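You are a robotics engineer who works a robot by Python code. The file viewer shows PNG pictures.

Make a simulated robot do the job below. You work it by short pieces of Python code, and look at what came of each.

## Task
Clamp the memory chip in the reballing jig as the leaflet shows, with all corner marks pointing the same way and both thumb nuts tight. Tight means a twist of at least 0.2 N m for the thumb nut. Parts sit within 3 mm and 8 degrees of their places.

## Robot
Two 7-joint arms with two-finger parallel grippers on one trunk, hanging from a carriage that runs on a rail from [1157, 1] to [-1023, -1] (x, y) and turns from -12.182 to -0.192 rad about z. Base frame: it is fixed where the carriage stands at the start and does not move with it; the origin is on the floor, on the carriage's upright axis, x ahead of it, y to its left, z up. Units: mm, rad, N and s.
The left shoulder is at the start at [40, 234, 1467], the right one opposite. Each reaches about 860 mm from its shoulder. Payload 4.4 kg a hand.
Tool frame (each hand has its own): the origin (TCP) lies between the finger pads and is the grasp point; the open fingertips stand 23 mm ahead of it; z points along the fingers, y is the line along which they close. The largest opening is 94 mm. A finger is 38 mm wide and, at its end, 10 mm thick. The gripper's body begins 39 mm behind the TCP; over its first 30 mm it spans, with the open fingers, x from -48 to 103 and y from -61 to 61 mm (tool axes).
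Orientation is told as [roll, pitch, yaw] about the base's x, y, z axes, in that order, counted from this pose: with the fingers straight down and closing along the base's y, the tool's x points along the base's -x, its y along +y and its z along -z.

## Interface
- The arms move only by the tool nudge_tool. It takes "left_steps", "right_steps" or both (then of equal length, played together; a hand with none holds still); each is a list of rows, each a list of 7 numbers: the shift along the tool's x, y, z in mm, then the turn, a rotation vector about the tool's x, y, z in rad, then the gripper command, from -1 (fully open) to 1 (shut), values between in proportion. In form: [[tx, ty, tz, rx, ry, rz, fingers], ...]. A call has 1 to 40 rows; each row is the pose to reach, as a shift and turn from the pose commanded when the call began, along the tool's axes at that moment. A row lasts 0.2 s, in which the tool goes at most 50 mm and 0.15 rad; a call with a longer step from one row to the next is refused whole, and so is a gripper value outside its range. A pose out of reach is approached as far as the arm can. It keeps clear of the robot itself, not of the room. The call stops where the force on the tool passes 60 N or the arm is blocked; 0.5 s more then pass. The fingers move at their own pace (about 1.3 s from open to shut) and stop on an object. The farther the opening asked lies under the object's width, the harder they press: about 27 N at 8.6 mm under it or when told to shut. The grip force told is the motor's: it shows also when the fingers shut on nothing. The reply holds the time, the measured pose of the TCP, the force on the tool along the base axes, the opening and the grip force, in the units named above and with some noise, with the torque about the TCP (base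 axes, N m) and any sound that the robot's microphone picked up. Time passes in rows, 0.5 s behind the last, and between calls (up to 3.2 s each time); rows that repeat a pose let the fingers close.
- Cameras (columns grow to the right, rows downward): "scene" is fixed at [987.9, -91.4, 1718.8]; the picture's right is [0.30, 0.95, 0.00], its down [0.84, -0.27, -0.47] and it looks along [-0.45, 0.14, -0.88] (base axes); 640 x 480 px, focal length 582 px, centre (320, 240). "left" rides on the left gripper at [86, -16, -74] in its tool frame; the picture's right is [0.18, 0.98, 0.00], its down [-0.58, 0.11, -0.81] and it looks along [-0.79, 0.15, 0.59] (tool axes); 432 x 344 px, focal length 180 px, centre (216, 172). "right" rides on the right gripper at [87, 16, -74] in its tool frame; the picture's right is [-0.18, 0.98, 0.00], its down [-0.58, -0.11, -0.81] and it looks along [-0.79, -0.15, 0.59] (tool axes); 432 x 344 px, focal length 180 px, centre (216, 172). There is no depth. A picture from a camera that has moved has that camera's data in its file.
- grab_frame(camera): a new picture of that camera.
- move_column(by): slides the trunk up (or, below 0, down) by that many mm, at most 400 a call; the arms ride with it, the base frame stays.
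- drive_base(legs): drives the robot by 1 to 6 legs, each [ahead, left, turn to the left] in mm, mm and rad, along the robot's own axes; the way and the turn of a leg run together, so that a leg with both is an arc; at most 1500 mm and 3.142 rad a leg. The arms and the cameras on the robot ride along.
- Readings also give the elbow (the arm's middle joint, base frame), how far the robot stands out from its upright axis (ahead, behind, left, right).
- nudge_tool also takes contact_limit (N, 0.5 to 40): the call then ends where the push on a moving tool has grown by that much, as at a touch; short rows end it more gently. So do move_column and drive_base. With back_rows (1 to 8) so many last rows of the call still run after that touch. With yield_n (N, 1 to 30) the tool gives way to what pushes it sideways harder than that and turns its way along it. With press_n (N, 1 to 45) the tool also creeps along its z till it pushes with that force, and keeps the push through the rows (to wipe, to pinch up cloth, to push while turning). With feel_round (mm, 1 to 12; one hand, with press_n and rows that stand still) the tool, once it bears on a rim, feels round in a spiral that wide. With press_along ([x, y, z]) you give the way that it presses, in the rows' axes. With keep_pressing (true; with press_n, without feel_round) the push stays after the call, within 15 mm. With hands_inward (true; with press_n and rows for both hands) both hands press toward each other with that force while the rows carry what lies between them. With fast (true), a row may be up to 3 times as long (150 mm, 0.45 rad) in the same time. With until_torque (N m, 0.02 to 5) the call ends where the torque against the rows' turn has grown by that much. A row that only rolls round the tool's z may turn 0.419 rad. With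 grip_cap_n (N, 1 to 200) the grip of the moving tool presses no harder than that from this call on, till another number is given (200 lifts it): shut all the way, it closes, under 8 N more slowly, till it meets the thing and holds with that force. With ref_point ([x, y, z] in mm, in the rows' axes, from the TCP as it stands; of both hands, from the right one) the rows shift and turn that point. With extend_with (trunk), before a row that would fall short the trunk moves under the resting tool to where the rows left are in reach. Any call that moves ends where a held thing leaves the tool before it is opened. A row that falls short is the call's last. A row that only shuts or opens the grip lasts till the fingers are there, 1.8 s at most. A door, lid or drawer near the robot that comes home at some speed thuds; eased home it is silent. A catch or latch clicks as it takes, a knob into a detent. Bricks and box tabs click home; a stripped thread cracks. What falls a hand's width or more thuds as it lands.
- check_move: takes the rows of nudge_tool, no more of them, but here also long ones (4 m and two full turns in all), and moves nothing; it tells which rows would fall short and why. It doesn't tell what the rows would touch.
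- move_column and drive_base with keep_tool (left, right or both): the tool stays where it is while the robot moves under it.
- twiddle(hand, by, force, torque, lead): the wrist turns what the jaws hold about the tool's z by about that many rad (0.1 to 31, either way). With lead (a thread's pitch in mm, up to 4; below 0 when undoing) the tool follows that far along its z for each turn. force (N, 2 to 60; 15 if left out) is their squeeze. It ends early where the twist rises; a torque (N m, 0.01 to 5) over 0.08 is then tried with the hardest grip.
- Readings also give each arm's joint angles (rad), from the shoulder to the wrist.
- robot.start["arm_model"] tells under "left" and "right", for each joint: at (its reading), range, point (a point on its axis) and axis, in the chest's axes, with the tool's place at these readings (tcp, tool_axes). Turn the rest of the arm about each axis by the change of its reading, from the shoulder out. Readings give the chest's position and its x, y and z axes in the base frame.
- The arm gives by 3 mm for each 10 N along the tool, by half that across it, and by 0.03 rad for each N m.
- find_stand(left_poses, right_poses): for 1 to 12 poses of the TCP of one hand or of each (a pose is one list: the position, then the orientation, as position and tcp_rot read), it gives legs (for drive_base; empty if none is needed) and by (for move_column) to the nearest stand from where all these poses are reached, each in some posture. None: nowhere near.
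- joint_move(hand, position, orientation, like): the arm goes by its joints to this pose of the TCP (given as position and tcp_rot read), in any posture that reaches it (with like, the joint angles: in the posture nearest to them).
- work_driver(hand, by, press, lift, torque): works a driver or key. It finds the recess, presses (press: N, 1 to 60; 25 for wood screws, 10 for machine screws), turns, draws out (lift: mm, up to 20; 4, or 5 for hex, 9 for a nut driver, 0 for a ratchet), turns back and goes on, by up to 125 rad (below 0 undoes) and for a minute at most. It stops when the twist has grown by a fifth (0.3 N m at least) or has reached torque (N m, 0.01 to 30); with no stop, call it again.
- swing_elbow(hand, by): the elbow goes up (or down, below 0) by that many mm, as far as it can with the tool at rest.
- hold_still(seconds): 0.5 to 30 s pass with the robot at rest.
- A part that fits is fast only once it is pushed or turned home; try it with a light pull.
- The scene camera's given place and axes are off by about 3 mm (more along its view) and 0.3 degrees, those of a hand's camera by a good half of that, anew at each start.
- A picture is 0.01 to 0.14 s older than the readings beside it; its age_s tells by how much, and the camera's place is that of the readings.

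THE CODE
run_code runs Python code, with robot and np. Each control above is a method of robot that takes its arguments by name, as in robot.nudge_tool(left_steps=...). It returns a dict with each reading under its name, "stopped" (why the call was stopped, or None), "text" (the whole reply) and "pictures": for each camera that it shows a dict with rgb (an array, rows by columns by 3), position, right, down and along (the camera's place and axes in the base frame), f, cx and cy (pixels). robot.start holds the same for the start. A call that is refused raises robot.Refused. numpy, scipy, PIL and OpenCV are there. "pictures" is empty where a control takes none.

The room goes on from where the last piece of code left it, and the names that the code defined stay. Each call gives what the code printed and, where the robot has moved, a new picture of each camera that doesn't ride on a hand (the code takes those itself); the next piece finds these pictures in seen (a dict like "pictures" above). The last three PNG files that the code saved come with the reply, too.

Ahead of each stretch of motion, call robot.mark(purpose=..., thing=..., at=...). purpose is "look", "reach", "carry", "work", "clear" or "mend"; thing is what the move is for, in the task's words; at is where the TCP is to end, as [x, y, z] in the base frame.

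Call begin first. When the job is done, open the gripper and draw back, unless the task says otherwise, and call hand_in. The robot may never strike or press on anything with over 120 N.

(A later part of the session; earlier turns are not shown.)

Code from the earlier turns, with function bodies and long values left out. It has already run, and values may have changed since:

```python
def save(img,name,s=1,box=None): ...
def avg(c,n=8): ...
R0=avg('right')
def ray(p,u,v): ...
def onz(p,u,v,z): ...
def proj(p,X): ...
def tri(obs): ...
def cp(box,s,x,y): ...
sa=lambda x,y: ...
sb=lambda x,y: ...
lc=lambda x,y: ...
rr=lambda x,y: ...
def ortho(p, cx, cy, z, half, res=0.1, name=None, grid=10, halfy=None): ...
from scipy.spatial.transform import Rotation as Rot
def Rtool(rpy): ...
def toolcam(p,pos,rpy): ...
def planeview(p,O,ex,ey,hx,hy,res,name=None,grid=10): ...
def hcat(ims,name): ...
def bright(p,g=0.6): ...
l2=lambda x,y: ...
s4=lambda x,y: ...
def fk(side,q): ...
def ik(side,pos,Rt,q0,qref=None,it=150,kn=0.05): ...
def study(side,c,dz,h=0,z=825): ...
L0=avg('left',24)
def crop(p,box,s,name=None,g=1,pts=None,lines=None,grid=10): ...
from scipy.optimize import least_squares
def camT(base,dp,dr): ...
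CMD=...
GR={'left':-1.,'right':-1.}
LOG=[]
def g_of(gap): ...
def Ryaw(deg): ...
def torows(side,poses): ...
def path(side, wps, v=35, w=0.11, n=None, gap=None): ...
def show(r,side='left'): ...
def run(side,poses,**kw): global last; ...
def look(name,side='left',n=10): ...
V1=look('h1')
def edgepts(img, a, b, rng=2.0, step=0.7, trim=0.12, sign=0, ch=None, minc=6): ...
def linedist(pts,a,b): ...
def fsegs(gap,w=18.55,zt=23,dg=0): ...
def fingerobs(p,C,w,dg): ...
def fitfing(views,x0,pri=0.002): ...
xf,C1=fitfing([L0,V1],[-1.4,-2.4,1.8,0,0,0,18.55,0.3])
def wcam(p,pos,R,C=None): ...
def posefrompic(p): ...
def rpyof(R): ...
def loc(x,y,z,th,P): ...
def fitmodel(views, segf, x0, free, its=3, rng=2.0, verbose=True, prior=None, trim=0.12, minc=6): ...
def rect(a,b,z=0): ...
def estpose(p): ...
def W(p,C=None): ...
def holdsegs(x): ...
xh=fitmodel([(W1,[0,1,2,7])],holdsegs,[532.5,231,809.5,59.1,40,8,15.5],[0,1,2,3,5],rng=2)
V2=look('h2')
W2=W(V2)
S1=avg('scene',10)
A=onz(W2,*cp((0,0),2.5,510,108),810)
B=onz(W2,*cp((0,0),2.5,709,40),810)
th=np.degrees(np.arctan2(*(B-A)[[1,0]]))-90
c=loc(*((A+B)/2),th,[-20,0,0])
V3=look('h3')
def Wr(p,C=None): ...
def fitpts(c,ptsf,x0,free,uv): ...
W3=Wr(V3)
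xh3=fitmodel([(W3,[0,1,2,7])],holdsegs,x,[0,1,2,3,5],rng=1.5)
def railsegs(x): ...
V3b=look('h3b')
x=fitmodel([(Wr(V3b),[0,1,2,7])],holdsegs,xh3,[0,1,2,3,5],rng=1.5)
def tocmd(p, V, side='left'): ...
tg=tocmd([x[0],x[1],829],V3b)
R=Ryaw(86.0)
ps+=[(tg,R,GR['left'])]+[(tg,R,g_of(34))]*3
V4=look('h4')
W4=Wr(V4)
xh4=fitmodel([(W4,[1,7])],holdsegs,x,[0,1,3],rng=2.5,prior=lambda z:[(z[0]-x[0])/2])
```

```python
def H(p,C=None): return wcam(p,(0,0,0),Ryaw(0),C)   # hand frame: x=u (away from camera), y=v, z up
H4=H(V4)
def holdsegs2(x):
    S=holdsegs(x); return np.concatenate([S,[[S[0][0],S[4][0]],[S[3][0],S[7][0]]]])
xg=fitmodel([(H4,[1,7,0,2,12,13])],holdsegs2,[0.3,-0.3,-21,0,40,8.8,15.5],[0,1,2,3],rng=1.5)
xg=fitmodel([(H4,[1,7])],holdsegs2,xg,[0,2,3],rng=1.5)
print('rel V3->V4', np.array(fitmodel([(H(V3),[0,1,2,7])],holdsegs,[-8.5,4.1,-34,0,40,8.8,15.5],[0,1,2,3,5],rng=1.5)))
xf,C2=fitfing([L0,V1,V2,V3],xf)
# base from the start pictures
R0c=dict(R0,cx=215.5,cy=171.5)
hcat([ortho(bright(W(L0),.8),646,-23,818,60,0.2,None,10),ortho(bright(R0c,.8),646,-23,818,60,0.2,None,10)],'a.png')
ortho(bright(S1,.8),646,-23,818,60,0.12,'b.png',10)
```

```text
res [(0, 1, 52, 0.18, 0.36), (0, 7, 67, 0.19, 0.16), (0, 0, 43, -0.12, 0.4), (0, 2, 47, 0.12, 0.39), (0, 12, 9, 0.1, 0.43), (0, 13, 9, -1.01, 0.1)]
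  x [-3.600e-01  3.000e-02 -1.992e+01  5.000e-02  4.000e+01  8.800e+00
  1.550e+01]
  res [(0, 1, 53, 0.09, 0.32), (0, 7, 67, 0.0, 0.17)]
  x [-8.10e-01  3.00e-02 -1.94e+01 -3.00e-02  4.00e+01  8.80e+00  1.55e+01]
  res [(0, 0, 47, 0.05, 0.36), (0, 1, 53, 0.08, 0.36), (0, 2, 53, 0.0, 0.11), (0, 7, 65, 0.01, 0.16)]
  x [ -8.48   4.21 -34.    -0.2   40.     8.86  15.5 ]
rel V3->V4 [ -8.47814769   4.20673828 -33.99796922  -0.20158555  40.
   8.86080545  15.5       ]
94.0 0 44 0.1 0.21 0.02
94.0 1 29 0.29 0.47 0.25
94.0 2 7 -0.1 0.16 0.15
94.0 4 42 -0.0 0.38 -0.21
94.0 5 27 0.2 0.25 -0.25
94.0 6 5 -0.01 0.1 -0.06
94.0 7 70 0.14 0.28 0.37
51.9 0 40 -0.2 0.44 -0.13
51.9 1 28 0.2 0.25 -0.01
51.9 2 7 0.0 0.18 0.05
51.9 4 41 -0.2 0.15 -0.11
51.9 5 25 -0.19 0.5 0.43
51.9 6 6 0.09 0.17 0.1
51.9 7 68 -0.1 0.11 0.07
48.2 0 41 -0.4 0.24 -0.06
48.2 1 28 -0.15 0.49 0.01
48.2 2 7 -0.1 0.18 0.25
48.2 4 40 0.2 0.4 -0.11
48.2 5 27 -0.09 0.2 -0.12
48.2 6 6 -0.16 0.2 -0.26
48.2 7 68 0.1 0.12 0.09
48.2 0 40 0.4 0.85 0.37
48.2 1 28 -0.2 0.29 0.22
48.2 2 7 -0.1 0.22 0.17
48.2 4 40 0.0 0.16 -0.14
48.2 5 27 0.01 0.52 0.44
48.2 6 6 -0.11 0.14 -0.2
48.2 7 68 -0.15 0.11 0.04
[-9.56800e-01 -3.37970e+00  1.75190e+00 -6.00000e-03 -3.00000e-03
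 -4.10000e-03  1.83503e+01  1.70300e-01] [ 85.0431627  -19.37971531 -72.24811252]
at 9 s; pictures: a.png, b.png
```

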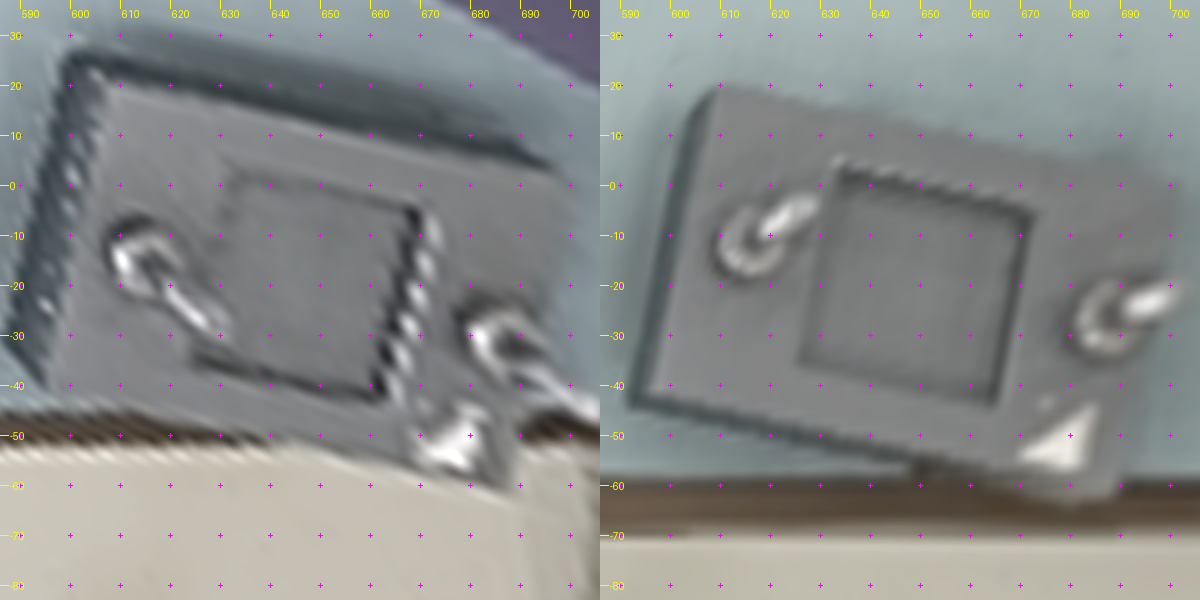

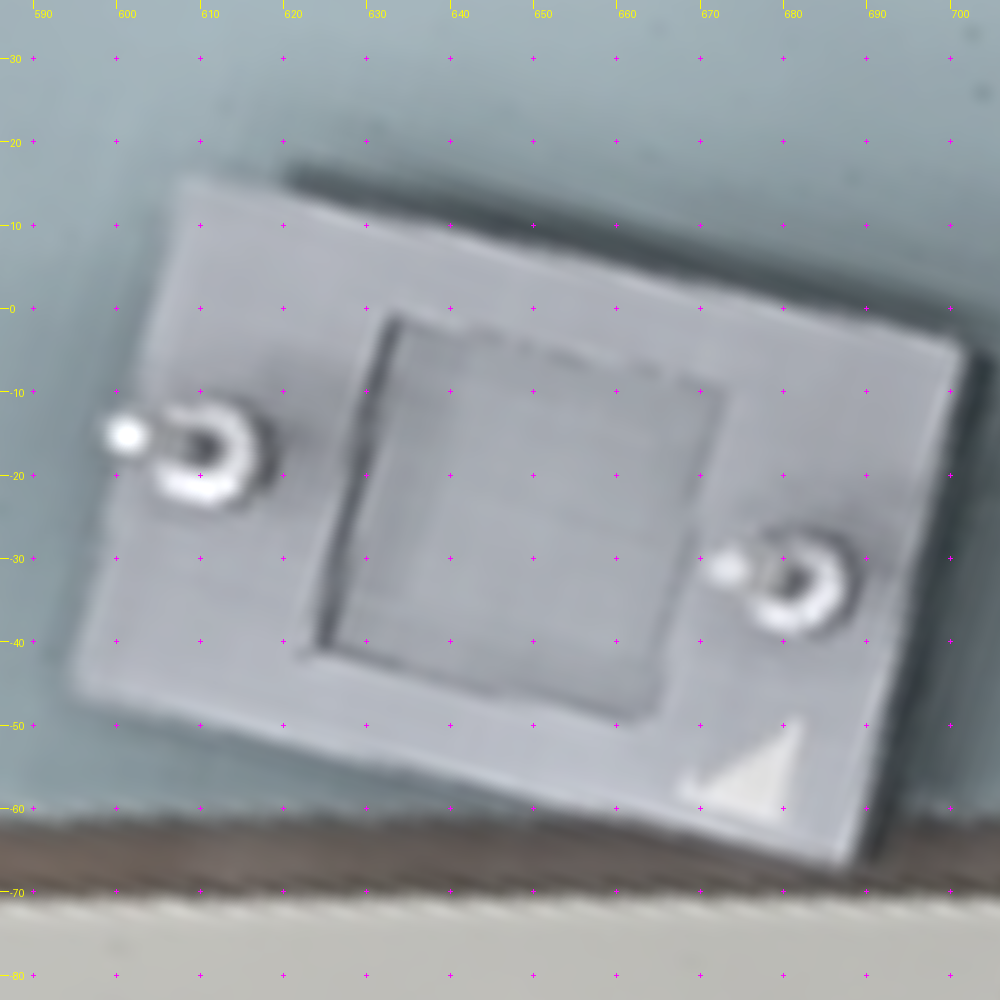

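```python
robot.mark(purpose='carry',thing='black chip holder',at=[648,-21,838])
p0=CMD['left'][0]
ps=path('left',[(p0+[0,0,25],Ryaw(86)),((515,100,895),Ryaw(55)),((530,0,905),Ryaw(0))],v=35,w=0.125)
print(len(ps),robot.check_move(left_steps=torows('left',ps))['text'])
r=run('left',ps)
r=robot.drive_base(legs=[[370,0,0]],keep_tool='left'); last=r; LOG.append(r); show(r); print(r['text'])
V5=look('b1'); save(V5['rgb'],'a.png',2.5)
```

```text
17 every row is in reach
t 13.2 stop None | pos [531.5, -0.5, 906.4] rot [ 0.11  0.   -0.06] F [-0.6, 0.6, 0.5] M [0.02, 0.02, 0.01] gap 39.5 grip 16.3 elbow [286.2, 180.6, 1190.9] chest [0.5, 0.9, 1467.2]
t 21.1 stop None | pos [525.6, 0.8, 905.3] rot [0.06 0.   0.23] F [-0.4, 0.5, -0.5] M [-0.01, 0.01, 0.01] gap 39.5 grip 16.0 elbow [423.2, 309.0, 1098.2] chest [365.3, 0.9, 1467.1]
clock: 21.1
left_position: [525.6, 0.8, 905.3]
left_tcp_rot: [0.001, 0.0, 0.004]
left_wrist_force: [-0.4, 0.5, -0.5]
left_moment: [-0.01, 0.01, 0.01]
left_finger_gap: 39.5
left_grip_force: 16.0
left_joint angles: [0.024, 0.276, -1.251, 1.826, 0.108, -1.571, 1.262]
left_elbow: [423.2, 309.0, 1098.2]
right_position: [910.9, -132.1, 1105.4]
right_tcp_rot: [0.002, 0.001, 0.004]
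right_wrist_force: [-0.4, -0.7, 0.0]
right_moment: [-0.03, 0.0, 0.02]
right_finger_gap: 94.0
right_grip_force: 0.0
right_joint angles: [0.787, 0.384, -0.916, 1.508, 0.826, -1.752, 0.808]
right_elbow: [672.8, -350.4, 1228.1]
trunk travel left (down, up): [-604.0, 166.0]
robot x, y, heading: [363.9, 2.8, 0.002]
stands out: [601.0, 94.0, 374.0, 434.0]
chest position: [365.3, 0.9, 1467.1]
chest axes: [[1.0, 0.0029, 0.0001], [-0.0029, 1.0, 0.0], [-0.0001, 0.0, 1.0]]
b1 cam in tool [ 85.17 -16.48 -75.72] [-0.793   0.1486  0.5908]
at 21 s; pictures: scene, a.png
```

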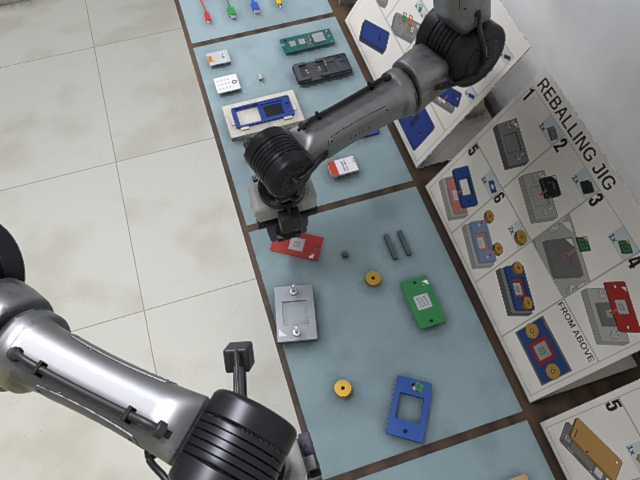

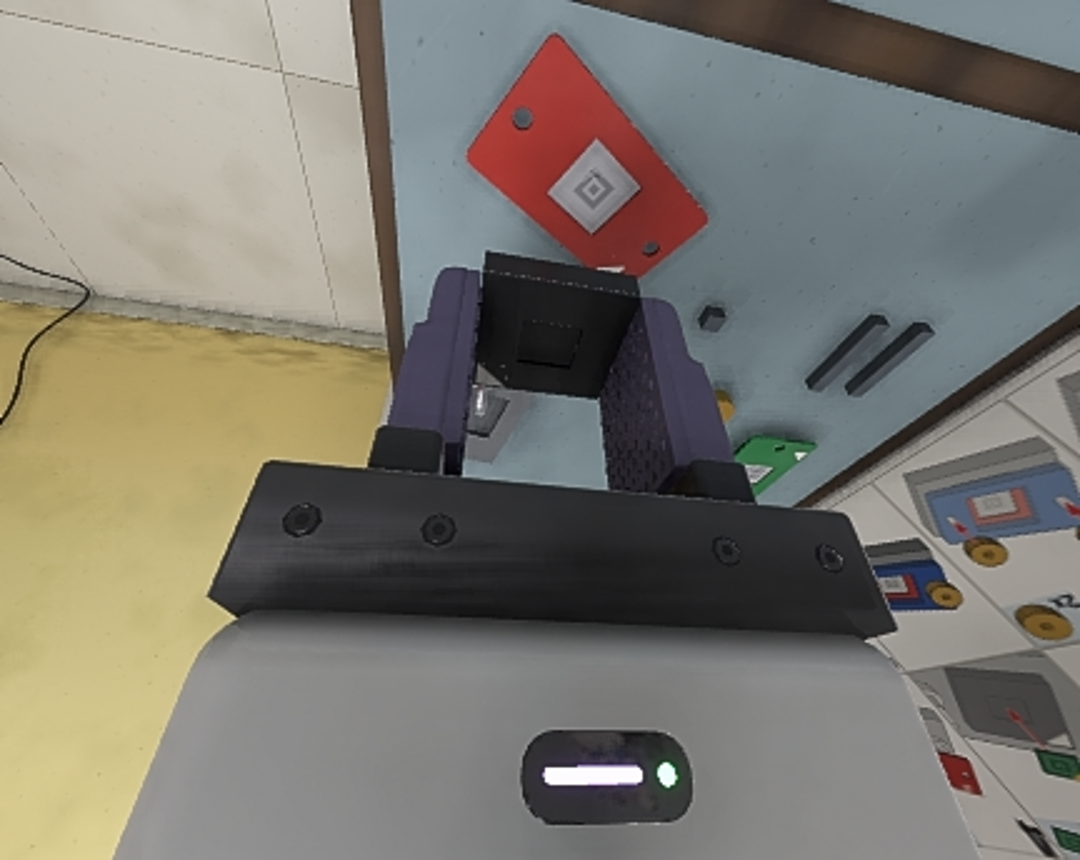

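```python
CMD['left']=[np.array(last['left_position'],float),Rtool(last['left_tcp_rot'])]
r=run('left',path('left',[((649,-21,912),Ryaw(-13))],v=30))
V6=look('b2'); W6=Wr(V6)
crop(W6,(150,0,290,130),8,'a.png',.8)
ortho(W6,640,-21,818,55,0.1,'b.png',10)
```

```text
t 23.0 stop None | pos [649.7, -23.0, 913.0] rot [  0.34   0.11 -13.01] F [-0.4, 0.1, -0.7] M [0.01, 0.01, 0.01] gap 39.5 grip 15.7 elbow [516.3, 272.7, 1111.1] chest [365.2, 1.0, 1466.9]
b2 cam in tool [ 87.37 -15.18 -75.72] [-0.7938  0.1478  0.5898]
at 23 s; pictures: scene, a.png, b.png
```

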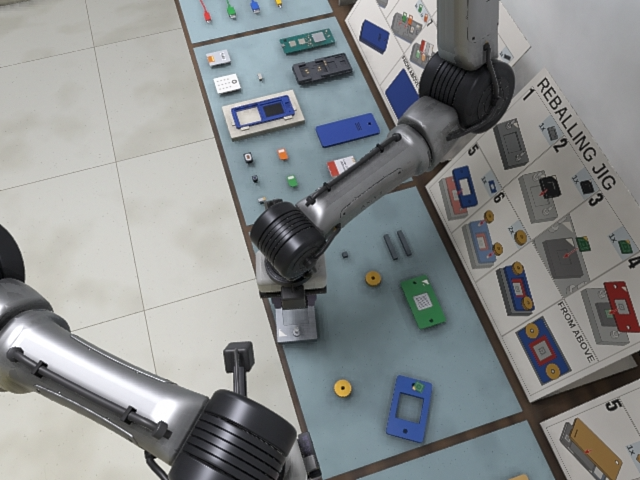

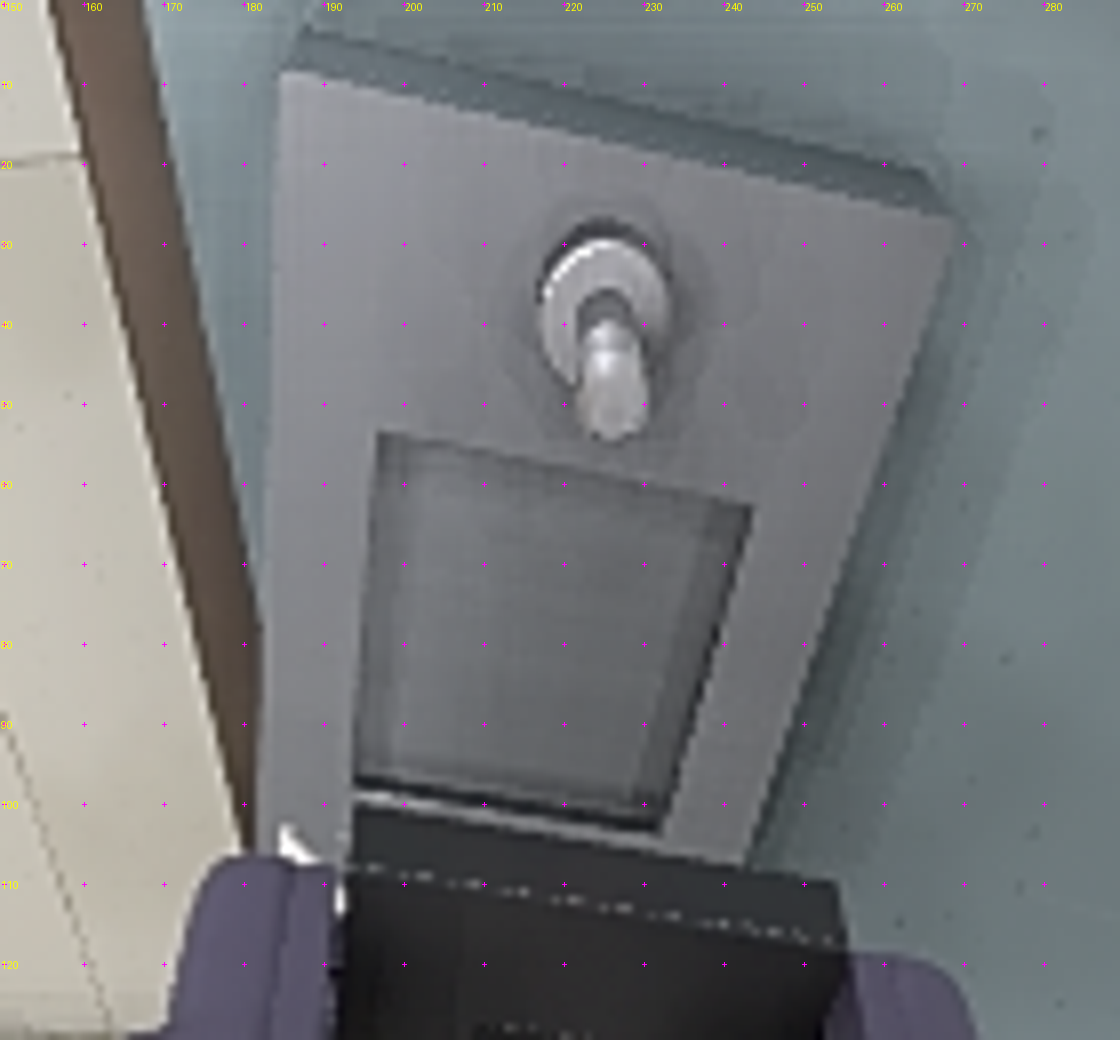

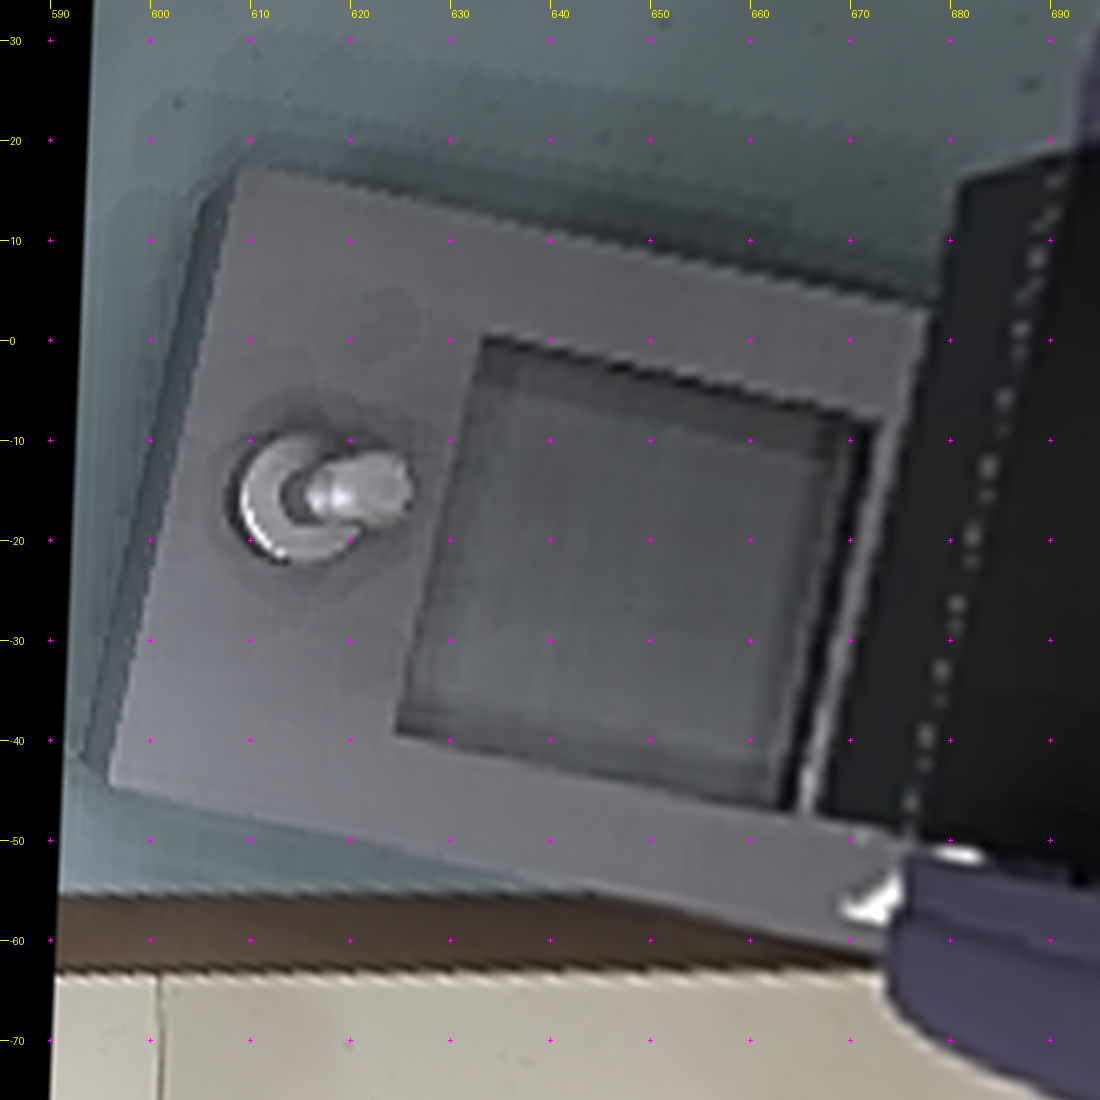

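```python
def basesegs(x): # x,y,ztop,th,a,b,p,h,d
    a,b,p=x[4:7]
    S=rect(a,b)+rect(p,p)+rect(a,b,-x[7])+rect(p,p,-x[8])+[((-a/2,-b/2,0),(18,-b/2,0)),((-a/2,b/2,0),(20,b/2,0))]
    return loc(*x[:4],S)
G=[1/3,1/3,1/3]
x0=[648.5,-23.3,818,-12.2,96,63.5,41,16,4]
for z in (816,818):
    x0[2]=z
    xb=fitmodel([(W6,[3,16,17,(4,-1,G),(5,-1,G),(6,-1,G),(7,-1,G)])],basesegs,x0,[0,1,3,4,5,6],rng=1.5,minc=2)
crop(W6,(150,0,290,130),8,'a.png',.8,lines=[proj(W6,s) for s in basesegs(xb)])
```

```text
res [(0, 3, 3, 0.03, 0.05), (0, 16, 105, 0.01, 0.82), (0, 17, 90, -0.03, 0.65), (0, 4, 47, -0.43, 0.28), (0, 5, 41, 0.69, 0.11), (0, 6, 45, -0.47, 0.14), (0, 7, 45, 0.31, 0.31)]
  x [  647.88   -23.28   816.     -12.56 -2808.84    63.29    39.72    16.
     4.  ]
  res [(0, 3, 94, -0.0, 0.21), (0, 16, 91, -0.04, 0.39), (0, 17, 87, -0.03, 0.14), (0, 4, 47, -0.42, 0.28), (0, 5, 41, 0.66, 0.1), (0, 6, 45, -0.54, 0.14), (0, 7, 45, 0.3, 0.3)]
  x [646.9  -23.21 818.   -12.37  91.3   63.85  39.27  16.     4.  ]
at 23 s; pictures: a.png
```

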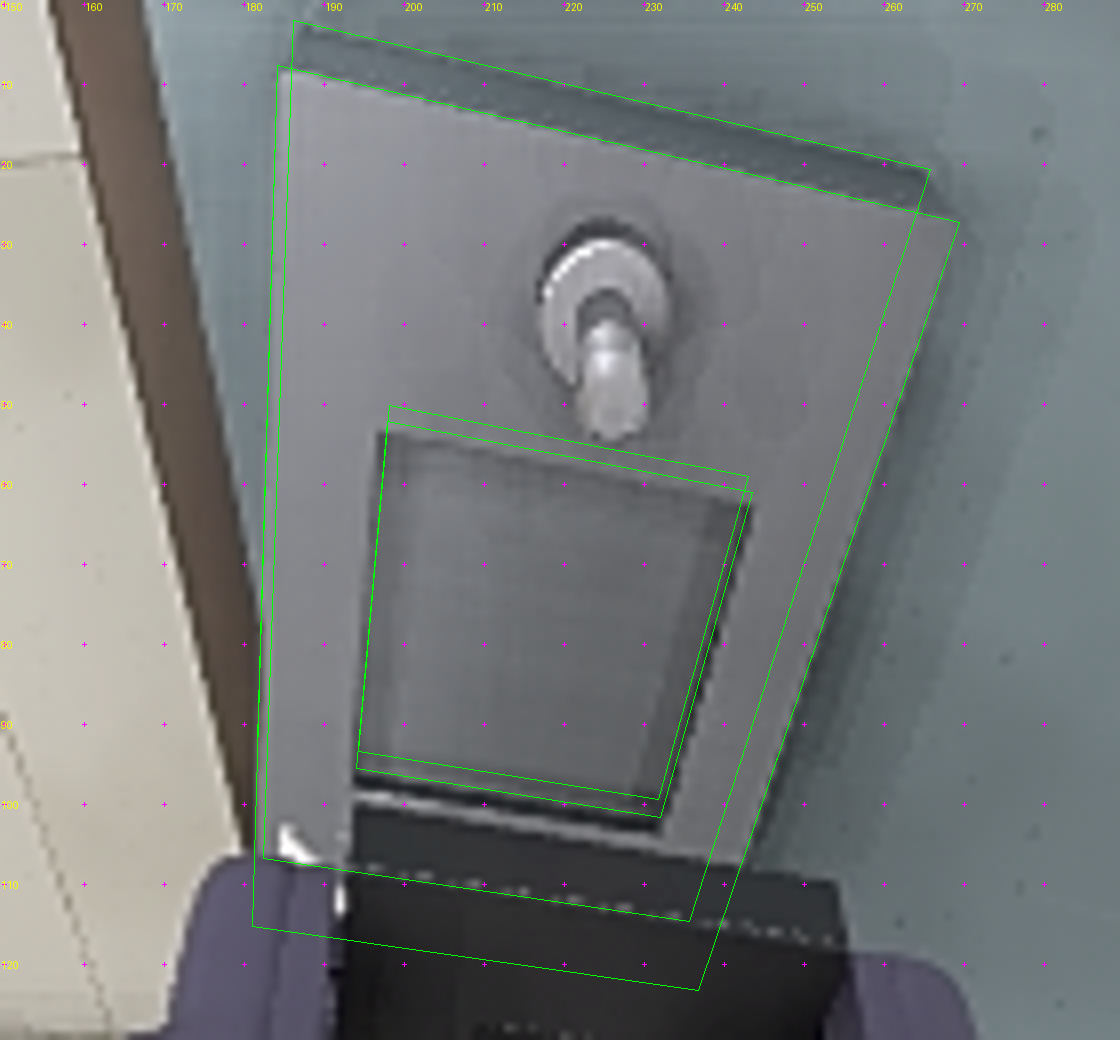

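```python
PK=[(4,1,G),(5,1,G),(6,1,G),(7,1,G)]
x0=[648.8,-23.3,818,-12.3,96,64,41,14,4]
xb=fitmodel([(W6,[3,16,17]+PK)],basesegs,x0,[0,1,3,4,5,6],rng=1.5,minc=2)
xb=fitmodel([(W6,[3,16,17]+PK)],basesegs,np.r_[xb[:5],64,xb[6:]],[0,1,2,3,4,6],rng=1.5,minc=2)
xb=fitmodel([(W6,[3,16,17,11,(13,-1,G)]+PK)],basesegs,xb,[7,8],rng=1.5,minc=2)
crop(W6,(150,0,290,130),8,'a.png',.8,lines=[proj(W6,s) for s in basesegs(xb)])
xg2=fitmodel([(H(V6),[1,7])],holdsegs2,xg,[0,2,3],rng=1.5,minc=2)
print(CMD['left'][0],V6['tcp'],posefrompic(V6)[0],rpyof(estpose(V6)[1]),rpyof(CMD['left'][1]))
```

```text
res [(0, 3, 94, -0.0, 0.23), (0, 16, 93, -0.09, 0.41), (0, 17, 89, -0.11, 0.16), (0, 4, 48, 0.1, 0.17), (0, 5, 43, -0.0, 0.1), (0, 6, 47, -0.0, 0.16), (0, 7, 52, -0.1, 0.17)]
  x [648.69 -23.63 818.   -12.42  94.97  63.84  41.19  14.     4.  ]
  res [(0, 3, 94, -0.0, 0.23), (0, 16, 93, -0.09, 0.41), (0, 17, 89, -0.1, 0.15), (0, 4, 48, 0.1, 0.17), (0, 5, 43, 0.0, 0.1), (0, 6, 47, -0.0, 0.16), (0, 7, 52, -0.1, 0.17)]
  x [648.9  -23.64 817.59 -12.43  95.2   64.    41.29  14.     4.  ]
  res [(0, 3, 94, 0.0, 0.23), (0, 16, 93, -0.1, 0.41), (0, 17, 89, -0.1, 0.15), (0, 11, 89, -0.0, 0.2), (0, 13, 42, -0.0, 0.1), (0, 4, 48, 0.1, 0.17), (0, 5, 43, -0.0, 0.1), (0, 6, 47, -0.0, 0.16), (0, 7, 52, -0.1, 0.17)]
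  x [648.9  -23.64 817.59 -12.43  95.2   64.    41.29  15.15   3.4 ]
  res [(0, 1, 55, -0.04, 0.31), (0, 7, 67, -0.02, 0.58)]
  x [-1.780e+00  3.000e-02 -1.859e+01 -2.070e+00  4.000e+01  8.800e+00
  1.550e+01]
[649. -21. 912.] [649.7 -23.  913. ] [648.70270142 -22.05873965 914.91282679] [  0.2934338    0.04254814 -13.00313017] [  0.   0. -13.]
at 23 s; pictures: a.png
```

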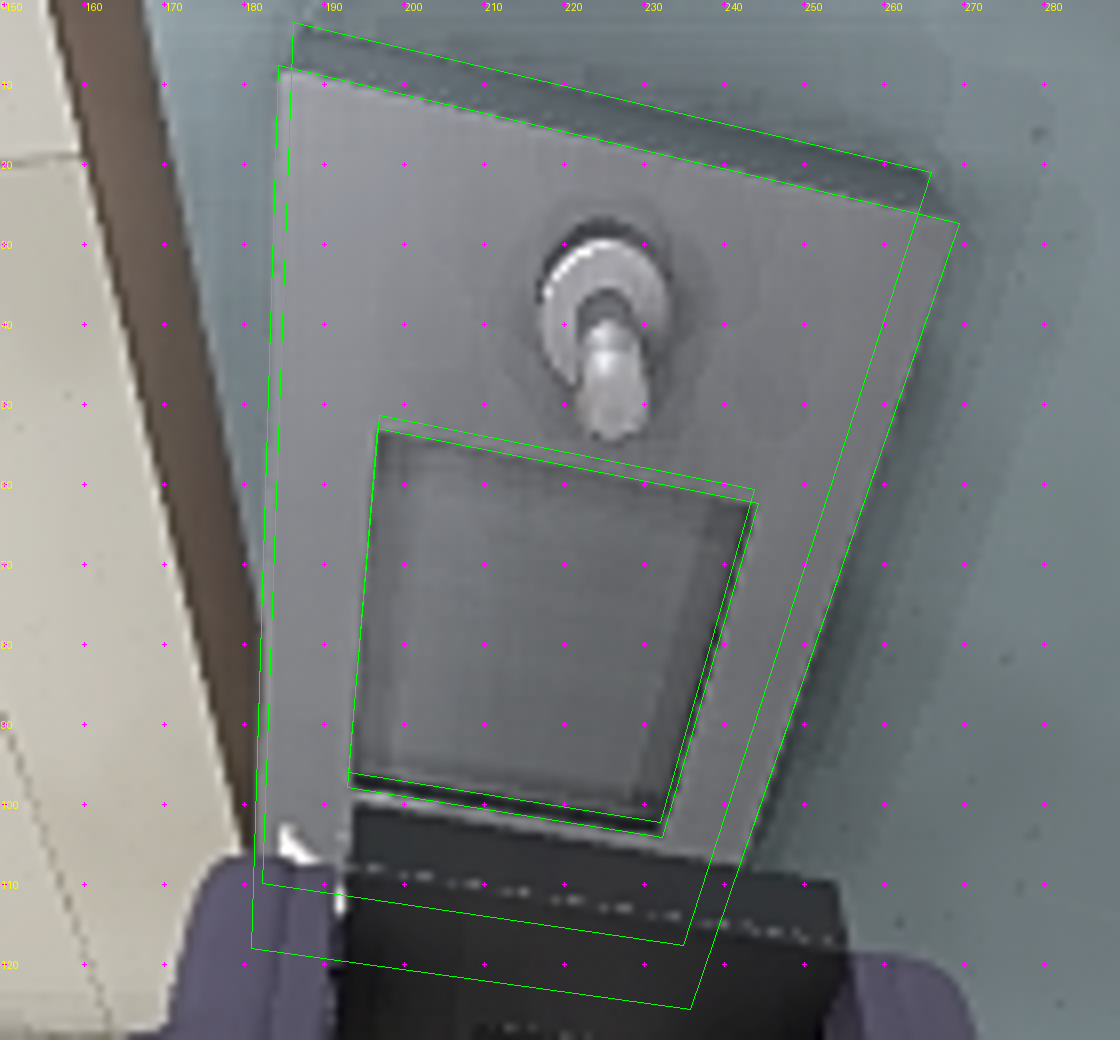

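```python
tg=tocmd(loc(xb[0],xb[1],849.5,xb[3],[0.6,0,0]),V6); YB=-12.43
r=run('left',path('left',[(tg,Ryaw(YB))],v=20))
V7=look('b3'); H7=H(V7)
x0=np.r_[-0.6,0,-32,0,xb[4:]]
xb7=fitmodel([(H7,[3,16,17,11])],basesegs,x0,[0,1,2,3],rng=2.5,minc=2)
xg7=fitmodel([(H7,[1,(7,1,G)])],holdsegs2,xg,[0,2,3],rng=1.2,minc=2)
crop(H7,(140,20,310,170),7,'a.png',.7,lines=[proj(H7,s) for s in basesegs(xb7)[:8]]+[proj(H7,s) for s in holdsegs(xg)[:8]])
crop(H7,(140,20,310,170),7,'b.png',.7,grid=0)
```

```text
t 24.5 stop None | pos [648.3, -21.4, 850.0] rot [  0.29   0.06 -12.49] F [-0.1, 0.3, -0.4] M [0.0, 0.01, 0.03] gap 39.5 grip 16.0 elbow [507.2, 255.4, 1106.9] chest [365.3, 0.9, 1467.0]
b3 cam in tool [ 86.38 -16.9  -74.6 ] [-0.7921  0.1496  0.5917]
  res [(0, 3, 129, 0.09, 0.28), (0, 16, 103, -0.17, 0.68), (0, 17, 96, -0.1, 0.56), (0, 11, 118, -0.09, 0.26)]
  x [ 2.700e-01 -1.130e+00 -3.333e+01  1.000e-02  9.520e+01  6.400e+01
  4.129e+01  1.515e+01  3.400e+00]
  res [(0, 1, 54, -0.0, 0.51), (0, 7, 57, 0.0, 0.34)]
  x [-8.500e-01  3.000e-02 -1.934e+01 -1.200e-01  4.000e+01  8.800e+00
  1.550e+01]
at 24 s; pictures: scene, a.png, b.png
```

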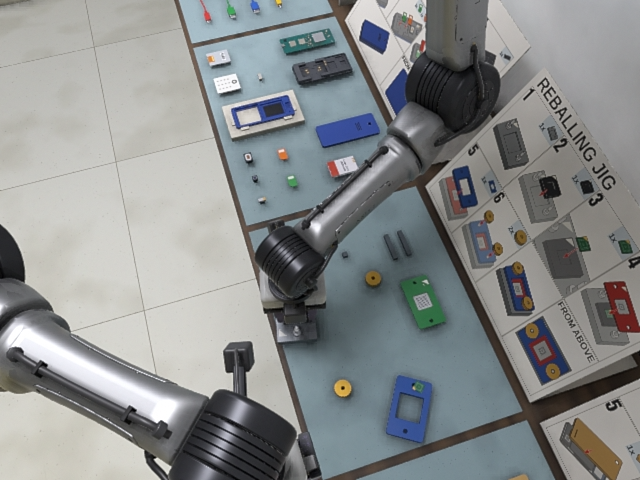

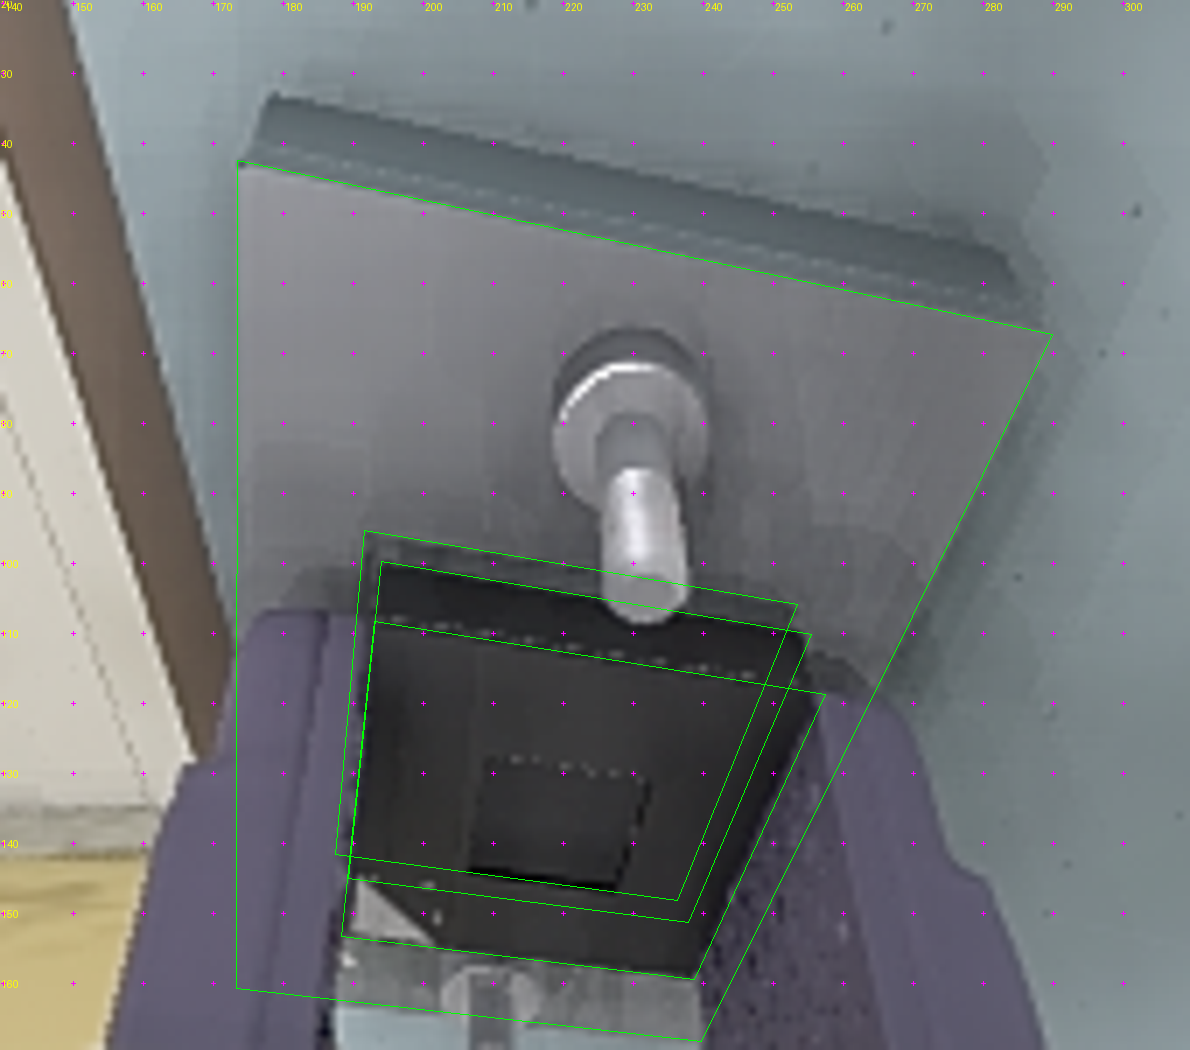

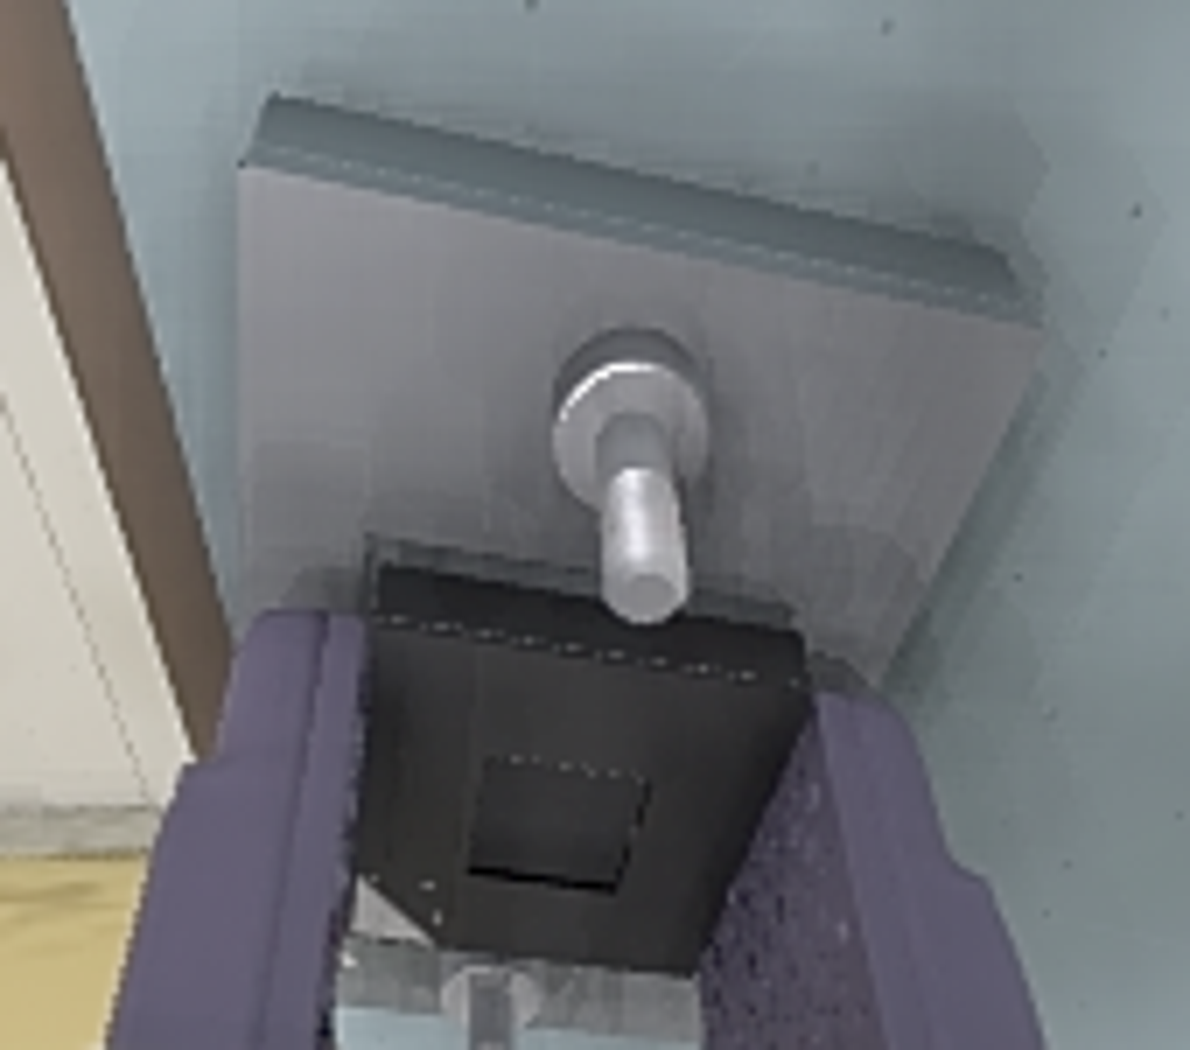

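```python
V7=look('b3',n=30); H7=H(V7)
def basesegs2(x):
    a,b,p=x[4:7]
    S=[((-a/2,b/2,0),(-a/2,-b/2,0)),((-a/2,-b/2,0),(-17,-b/2,0)),((-a/2,b/2,0),(-17,b/2,0)),
       ((-p/2,-5,0),(-p/2,-p/2,0)),((-p/2,p/2,0),(-p/2,9,0)),((a/2,-18,0),(a/2,-6,0)),((a/2,12,0),(a/2,30,0)),((-p/2,-p/2,0),(-10,-p/2,0)),((-a/2,b/2,-x[7]),(-a/2,-b/2,-x[7]))]
    return loc(*x[:4],S)
RG=[1,-.5,-.5]
def stretch(p,lo,hi):
    q=dict(p); q['rgb']=np.clip((p['rgb'].astype(float)-lo)/(hi-lo)*255,0,255).astype(np.uint8); return q
for idx in ([0,1,2,3,4,5,6],[0,(1,0,RG),(2,0,RG),3,4,5,6],[0,3,4,5,6,7]):
    x=fitmodel([(H7,idx)],basesegs2,xb7,[0,1,2,3],rng=1.5,minc=1.5,trim=0.1)
crop(stretch(H7,0,110),(180,85,270,175),12,'a.png',.8,lines=[proj(H7,s) for s in basesegs2(x)])
crop(stretch(H7,40,130),(165,25,300,115),9,'b.png',1,lines=[proj(H7,s) for s in basesegs2(x)])
```

```text
b3 cam in tool [ 86.38 -16.9  -74.6 ] [-0.7921  0.1496  0.5917]
  res [(0, 0, 136, 0.1, 0.2), (0, 1, 62, -0.2, 0.19), (0, 2, 58, 0.31, 0.25), (0, 3, 28, -0.05, 0.19), (0, 4, 19, -0.0, 0.19), (0, 5, 14, 0.3, 0.16), (0, 6, 20, 0.25, 0.17)]
  x [ 9.000e-02 -8.800e-01 -3.280e+01  3.000e-01  9.520e+01  6.400e+01
  4.129e+01  1.515e+01  3.400e+00]
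  res [(0, 0, 136, 0.1, 0.21), (0, 1, 63, -0.29, 0.33), (0, 2, 58, 0.31, 0.36), (0, 3, 28, -0.0, 0.19), (0, 4, 19, 0.01, 0.2), (0, 5, 14, 0.3, 0.17), (0, 6, 20, 0.19, 0.19)]
  x [ 3.000e-02 -9.500e-01 -3.267e+01  2.600e-01  9.520e+01  6.400e+01
  4.129e+01  1.515e+01  3.400e+00]
  res [(0, 0, 137, -0.01, 0.19), (0, 3, 28, 0.05, 0.19), (0, 4, 19, 0.1, 0.2), (0, 5, 14, 0.05, 0.16), (0, 6, 20, 0.0, 0.17), (0, 7, 15, -0.04, 0.36)]
  x [ -0.21  -0.9  -32.22   0.37  95.2   64.    41.29  15.15   3.4 ]
at 24 s; pictures: a.png, b.png
```

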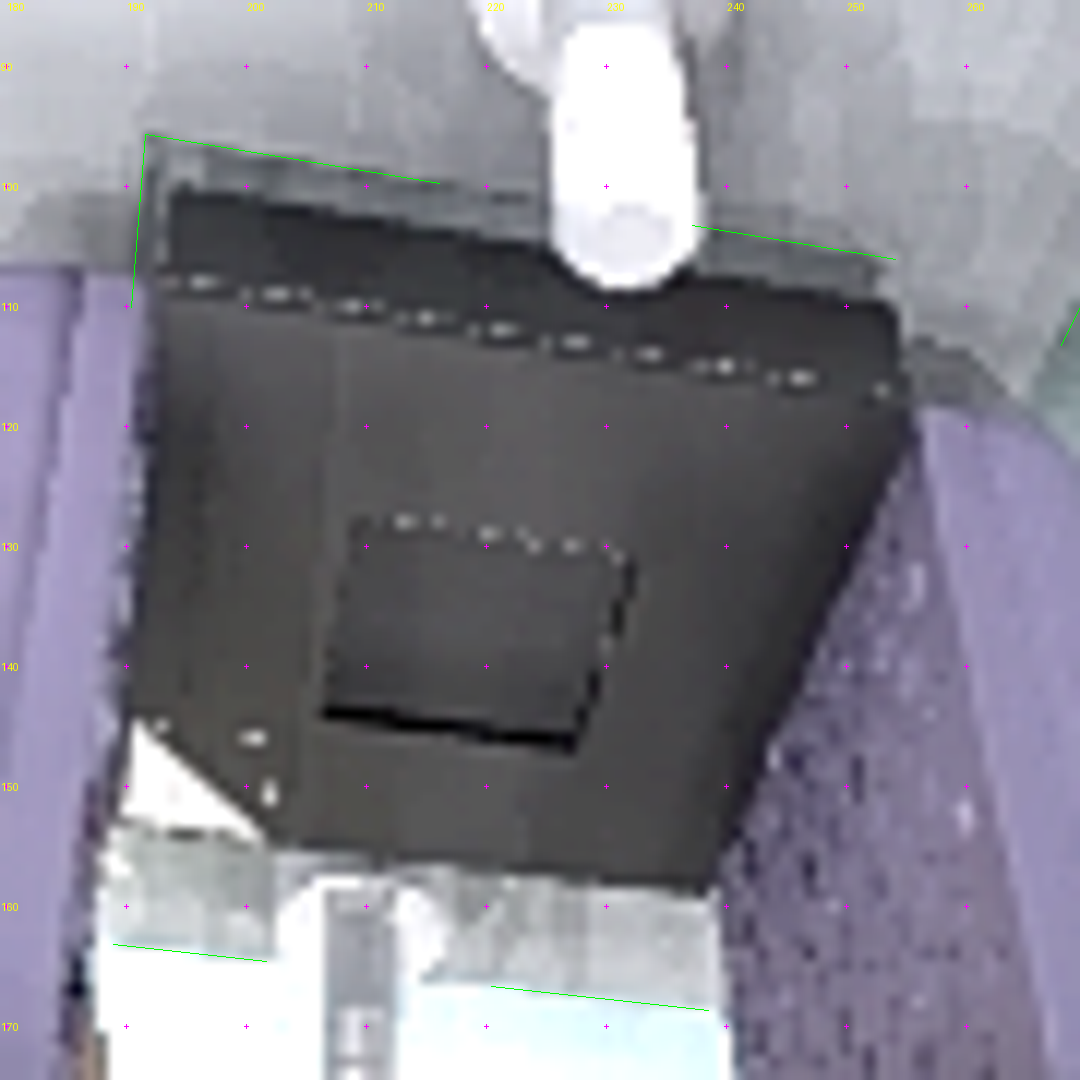

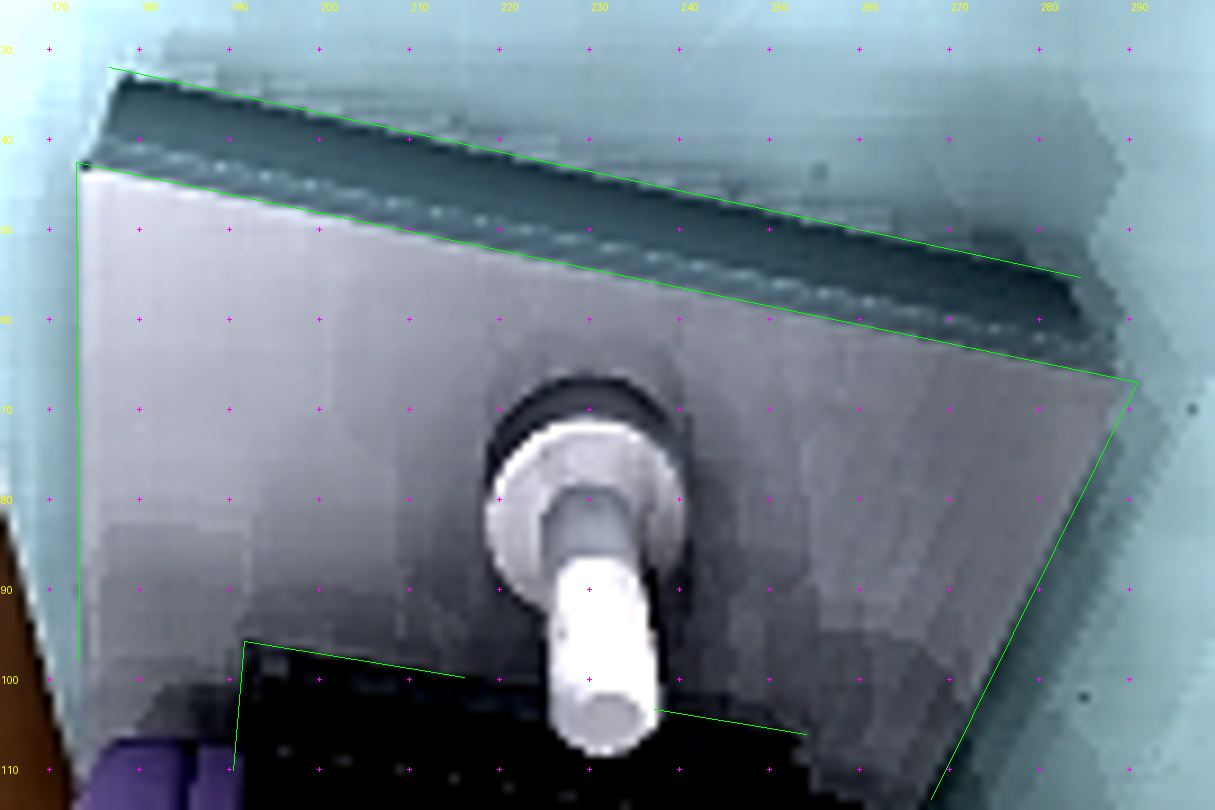

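```python
def rel(du,dv,dz,dyaw=0,side='left'):
    p,R=CMD[side]
    return p+R@np.array([-du,dv,-dz]), Rot.from_euler('z',dyaw,degrees=True).as_matrix()@R
g=GR['left']
ps=[(*rel(0.5,-0.9,z,0.3),g) for z in (-1,-2.5,-4,-5.5,-7,-8.3,-9.3,-10.2)]
r=run('left',ps,contact_limit=4)
print(r['text'][:300])
V8=look('b4',n=20); H8=H(V8)
x=fitmodel([(H8,[0,1,2,5,6])],basesegs2,np.r_[-0.6,0,-24,0,xb[4:]],[0,1,2,3],rng=2.5,minc=1.5,trim=0.1)
xg8=fitmodel([(H8,[1])],holdsegs2,xg7,[2],rng=2,minc=2)
crop(H8,(150,40,300,180),8,'a.png',.6,grid=0)
```

```text
t 26.3 stop stopped in row 7 (left hand): the force on the tool changed by as much as was asked; the commanded pose now lies on the row's line, as far along as the tool got | pos [649.8, -24.3, 842.5] rot [  0.29   0.23 -12.09] F [-1.2, -0.3, 0.0] M [-0.03, 0.02, 0.02] gap 39.5 grip 16.1 elbow [508.1, 252.5, 1109.2] chest [365.3, 1.0, 1466.9]
clock: 26.3
left_position: [649.8, -24.3, 842.5]
left_tcp_rot: [0.005, 0.004, -0.211]
left_wrist_force: [-1.2, -0.3, 0.0]
left_moment: [-0.03, 0.02, 0.02]
left_finger_gap: 39.5
left_grip_force: 16.1
left_joint angles: [0.251, 0.124, -1.208, 1.363, 0.284, -1.353, 0.918]
left_elbow: [508.1, 252.5, 110
b4 cam in tool [ 88.46 -14.42 -74.62] [-0.7932  0.1499  0.5903]
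  res [(0, 0, 143, 0.09, 0.18), (0, 1, 63, -0.44, 0.72), (0, 2, 56, 0.38, 0.46), (0, 5, 15, 0.34, 0.22), (0, 6, 21, 0.32, 0.16)]
  x [-7.700e-01  2.500e-01 -2.561e+01 -9.000e-02  9.520e+01  6.400e+01
  4.129e+01  1.515e+01  3.400e+00]
  res [(0, 1, 53, 0.09, 0.36)]
  x [-8.500e-01  3.000e-02 -1.938e+01 -1.200e-01  4.000e+01  8.800e+00
  1.550e+01]
at 26 s; pictures: scene, a.png
```

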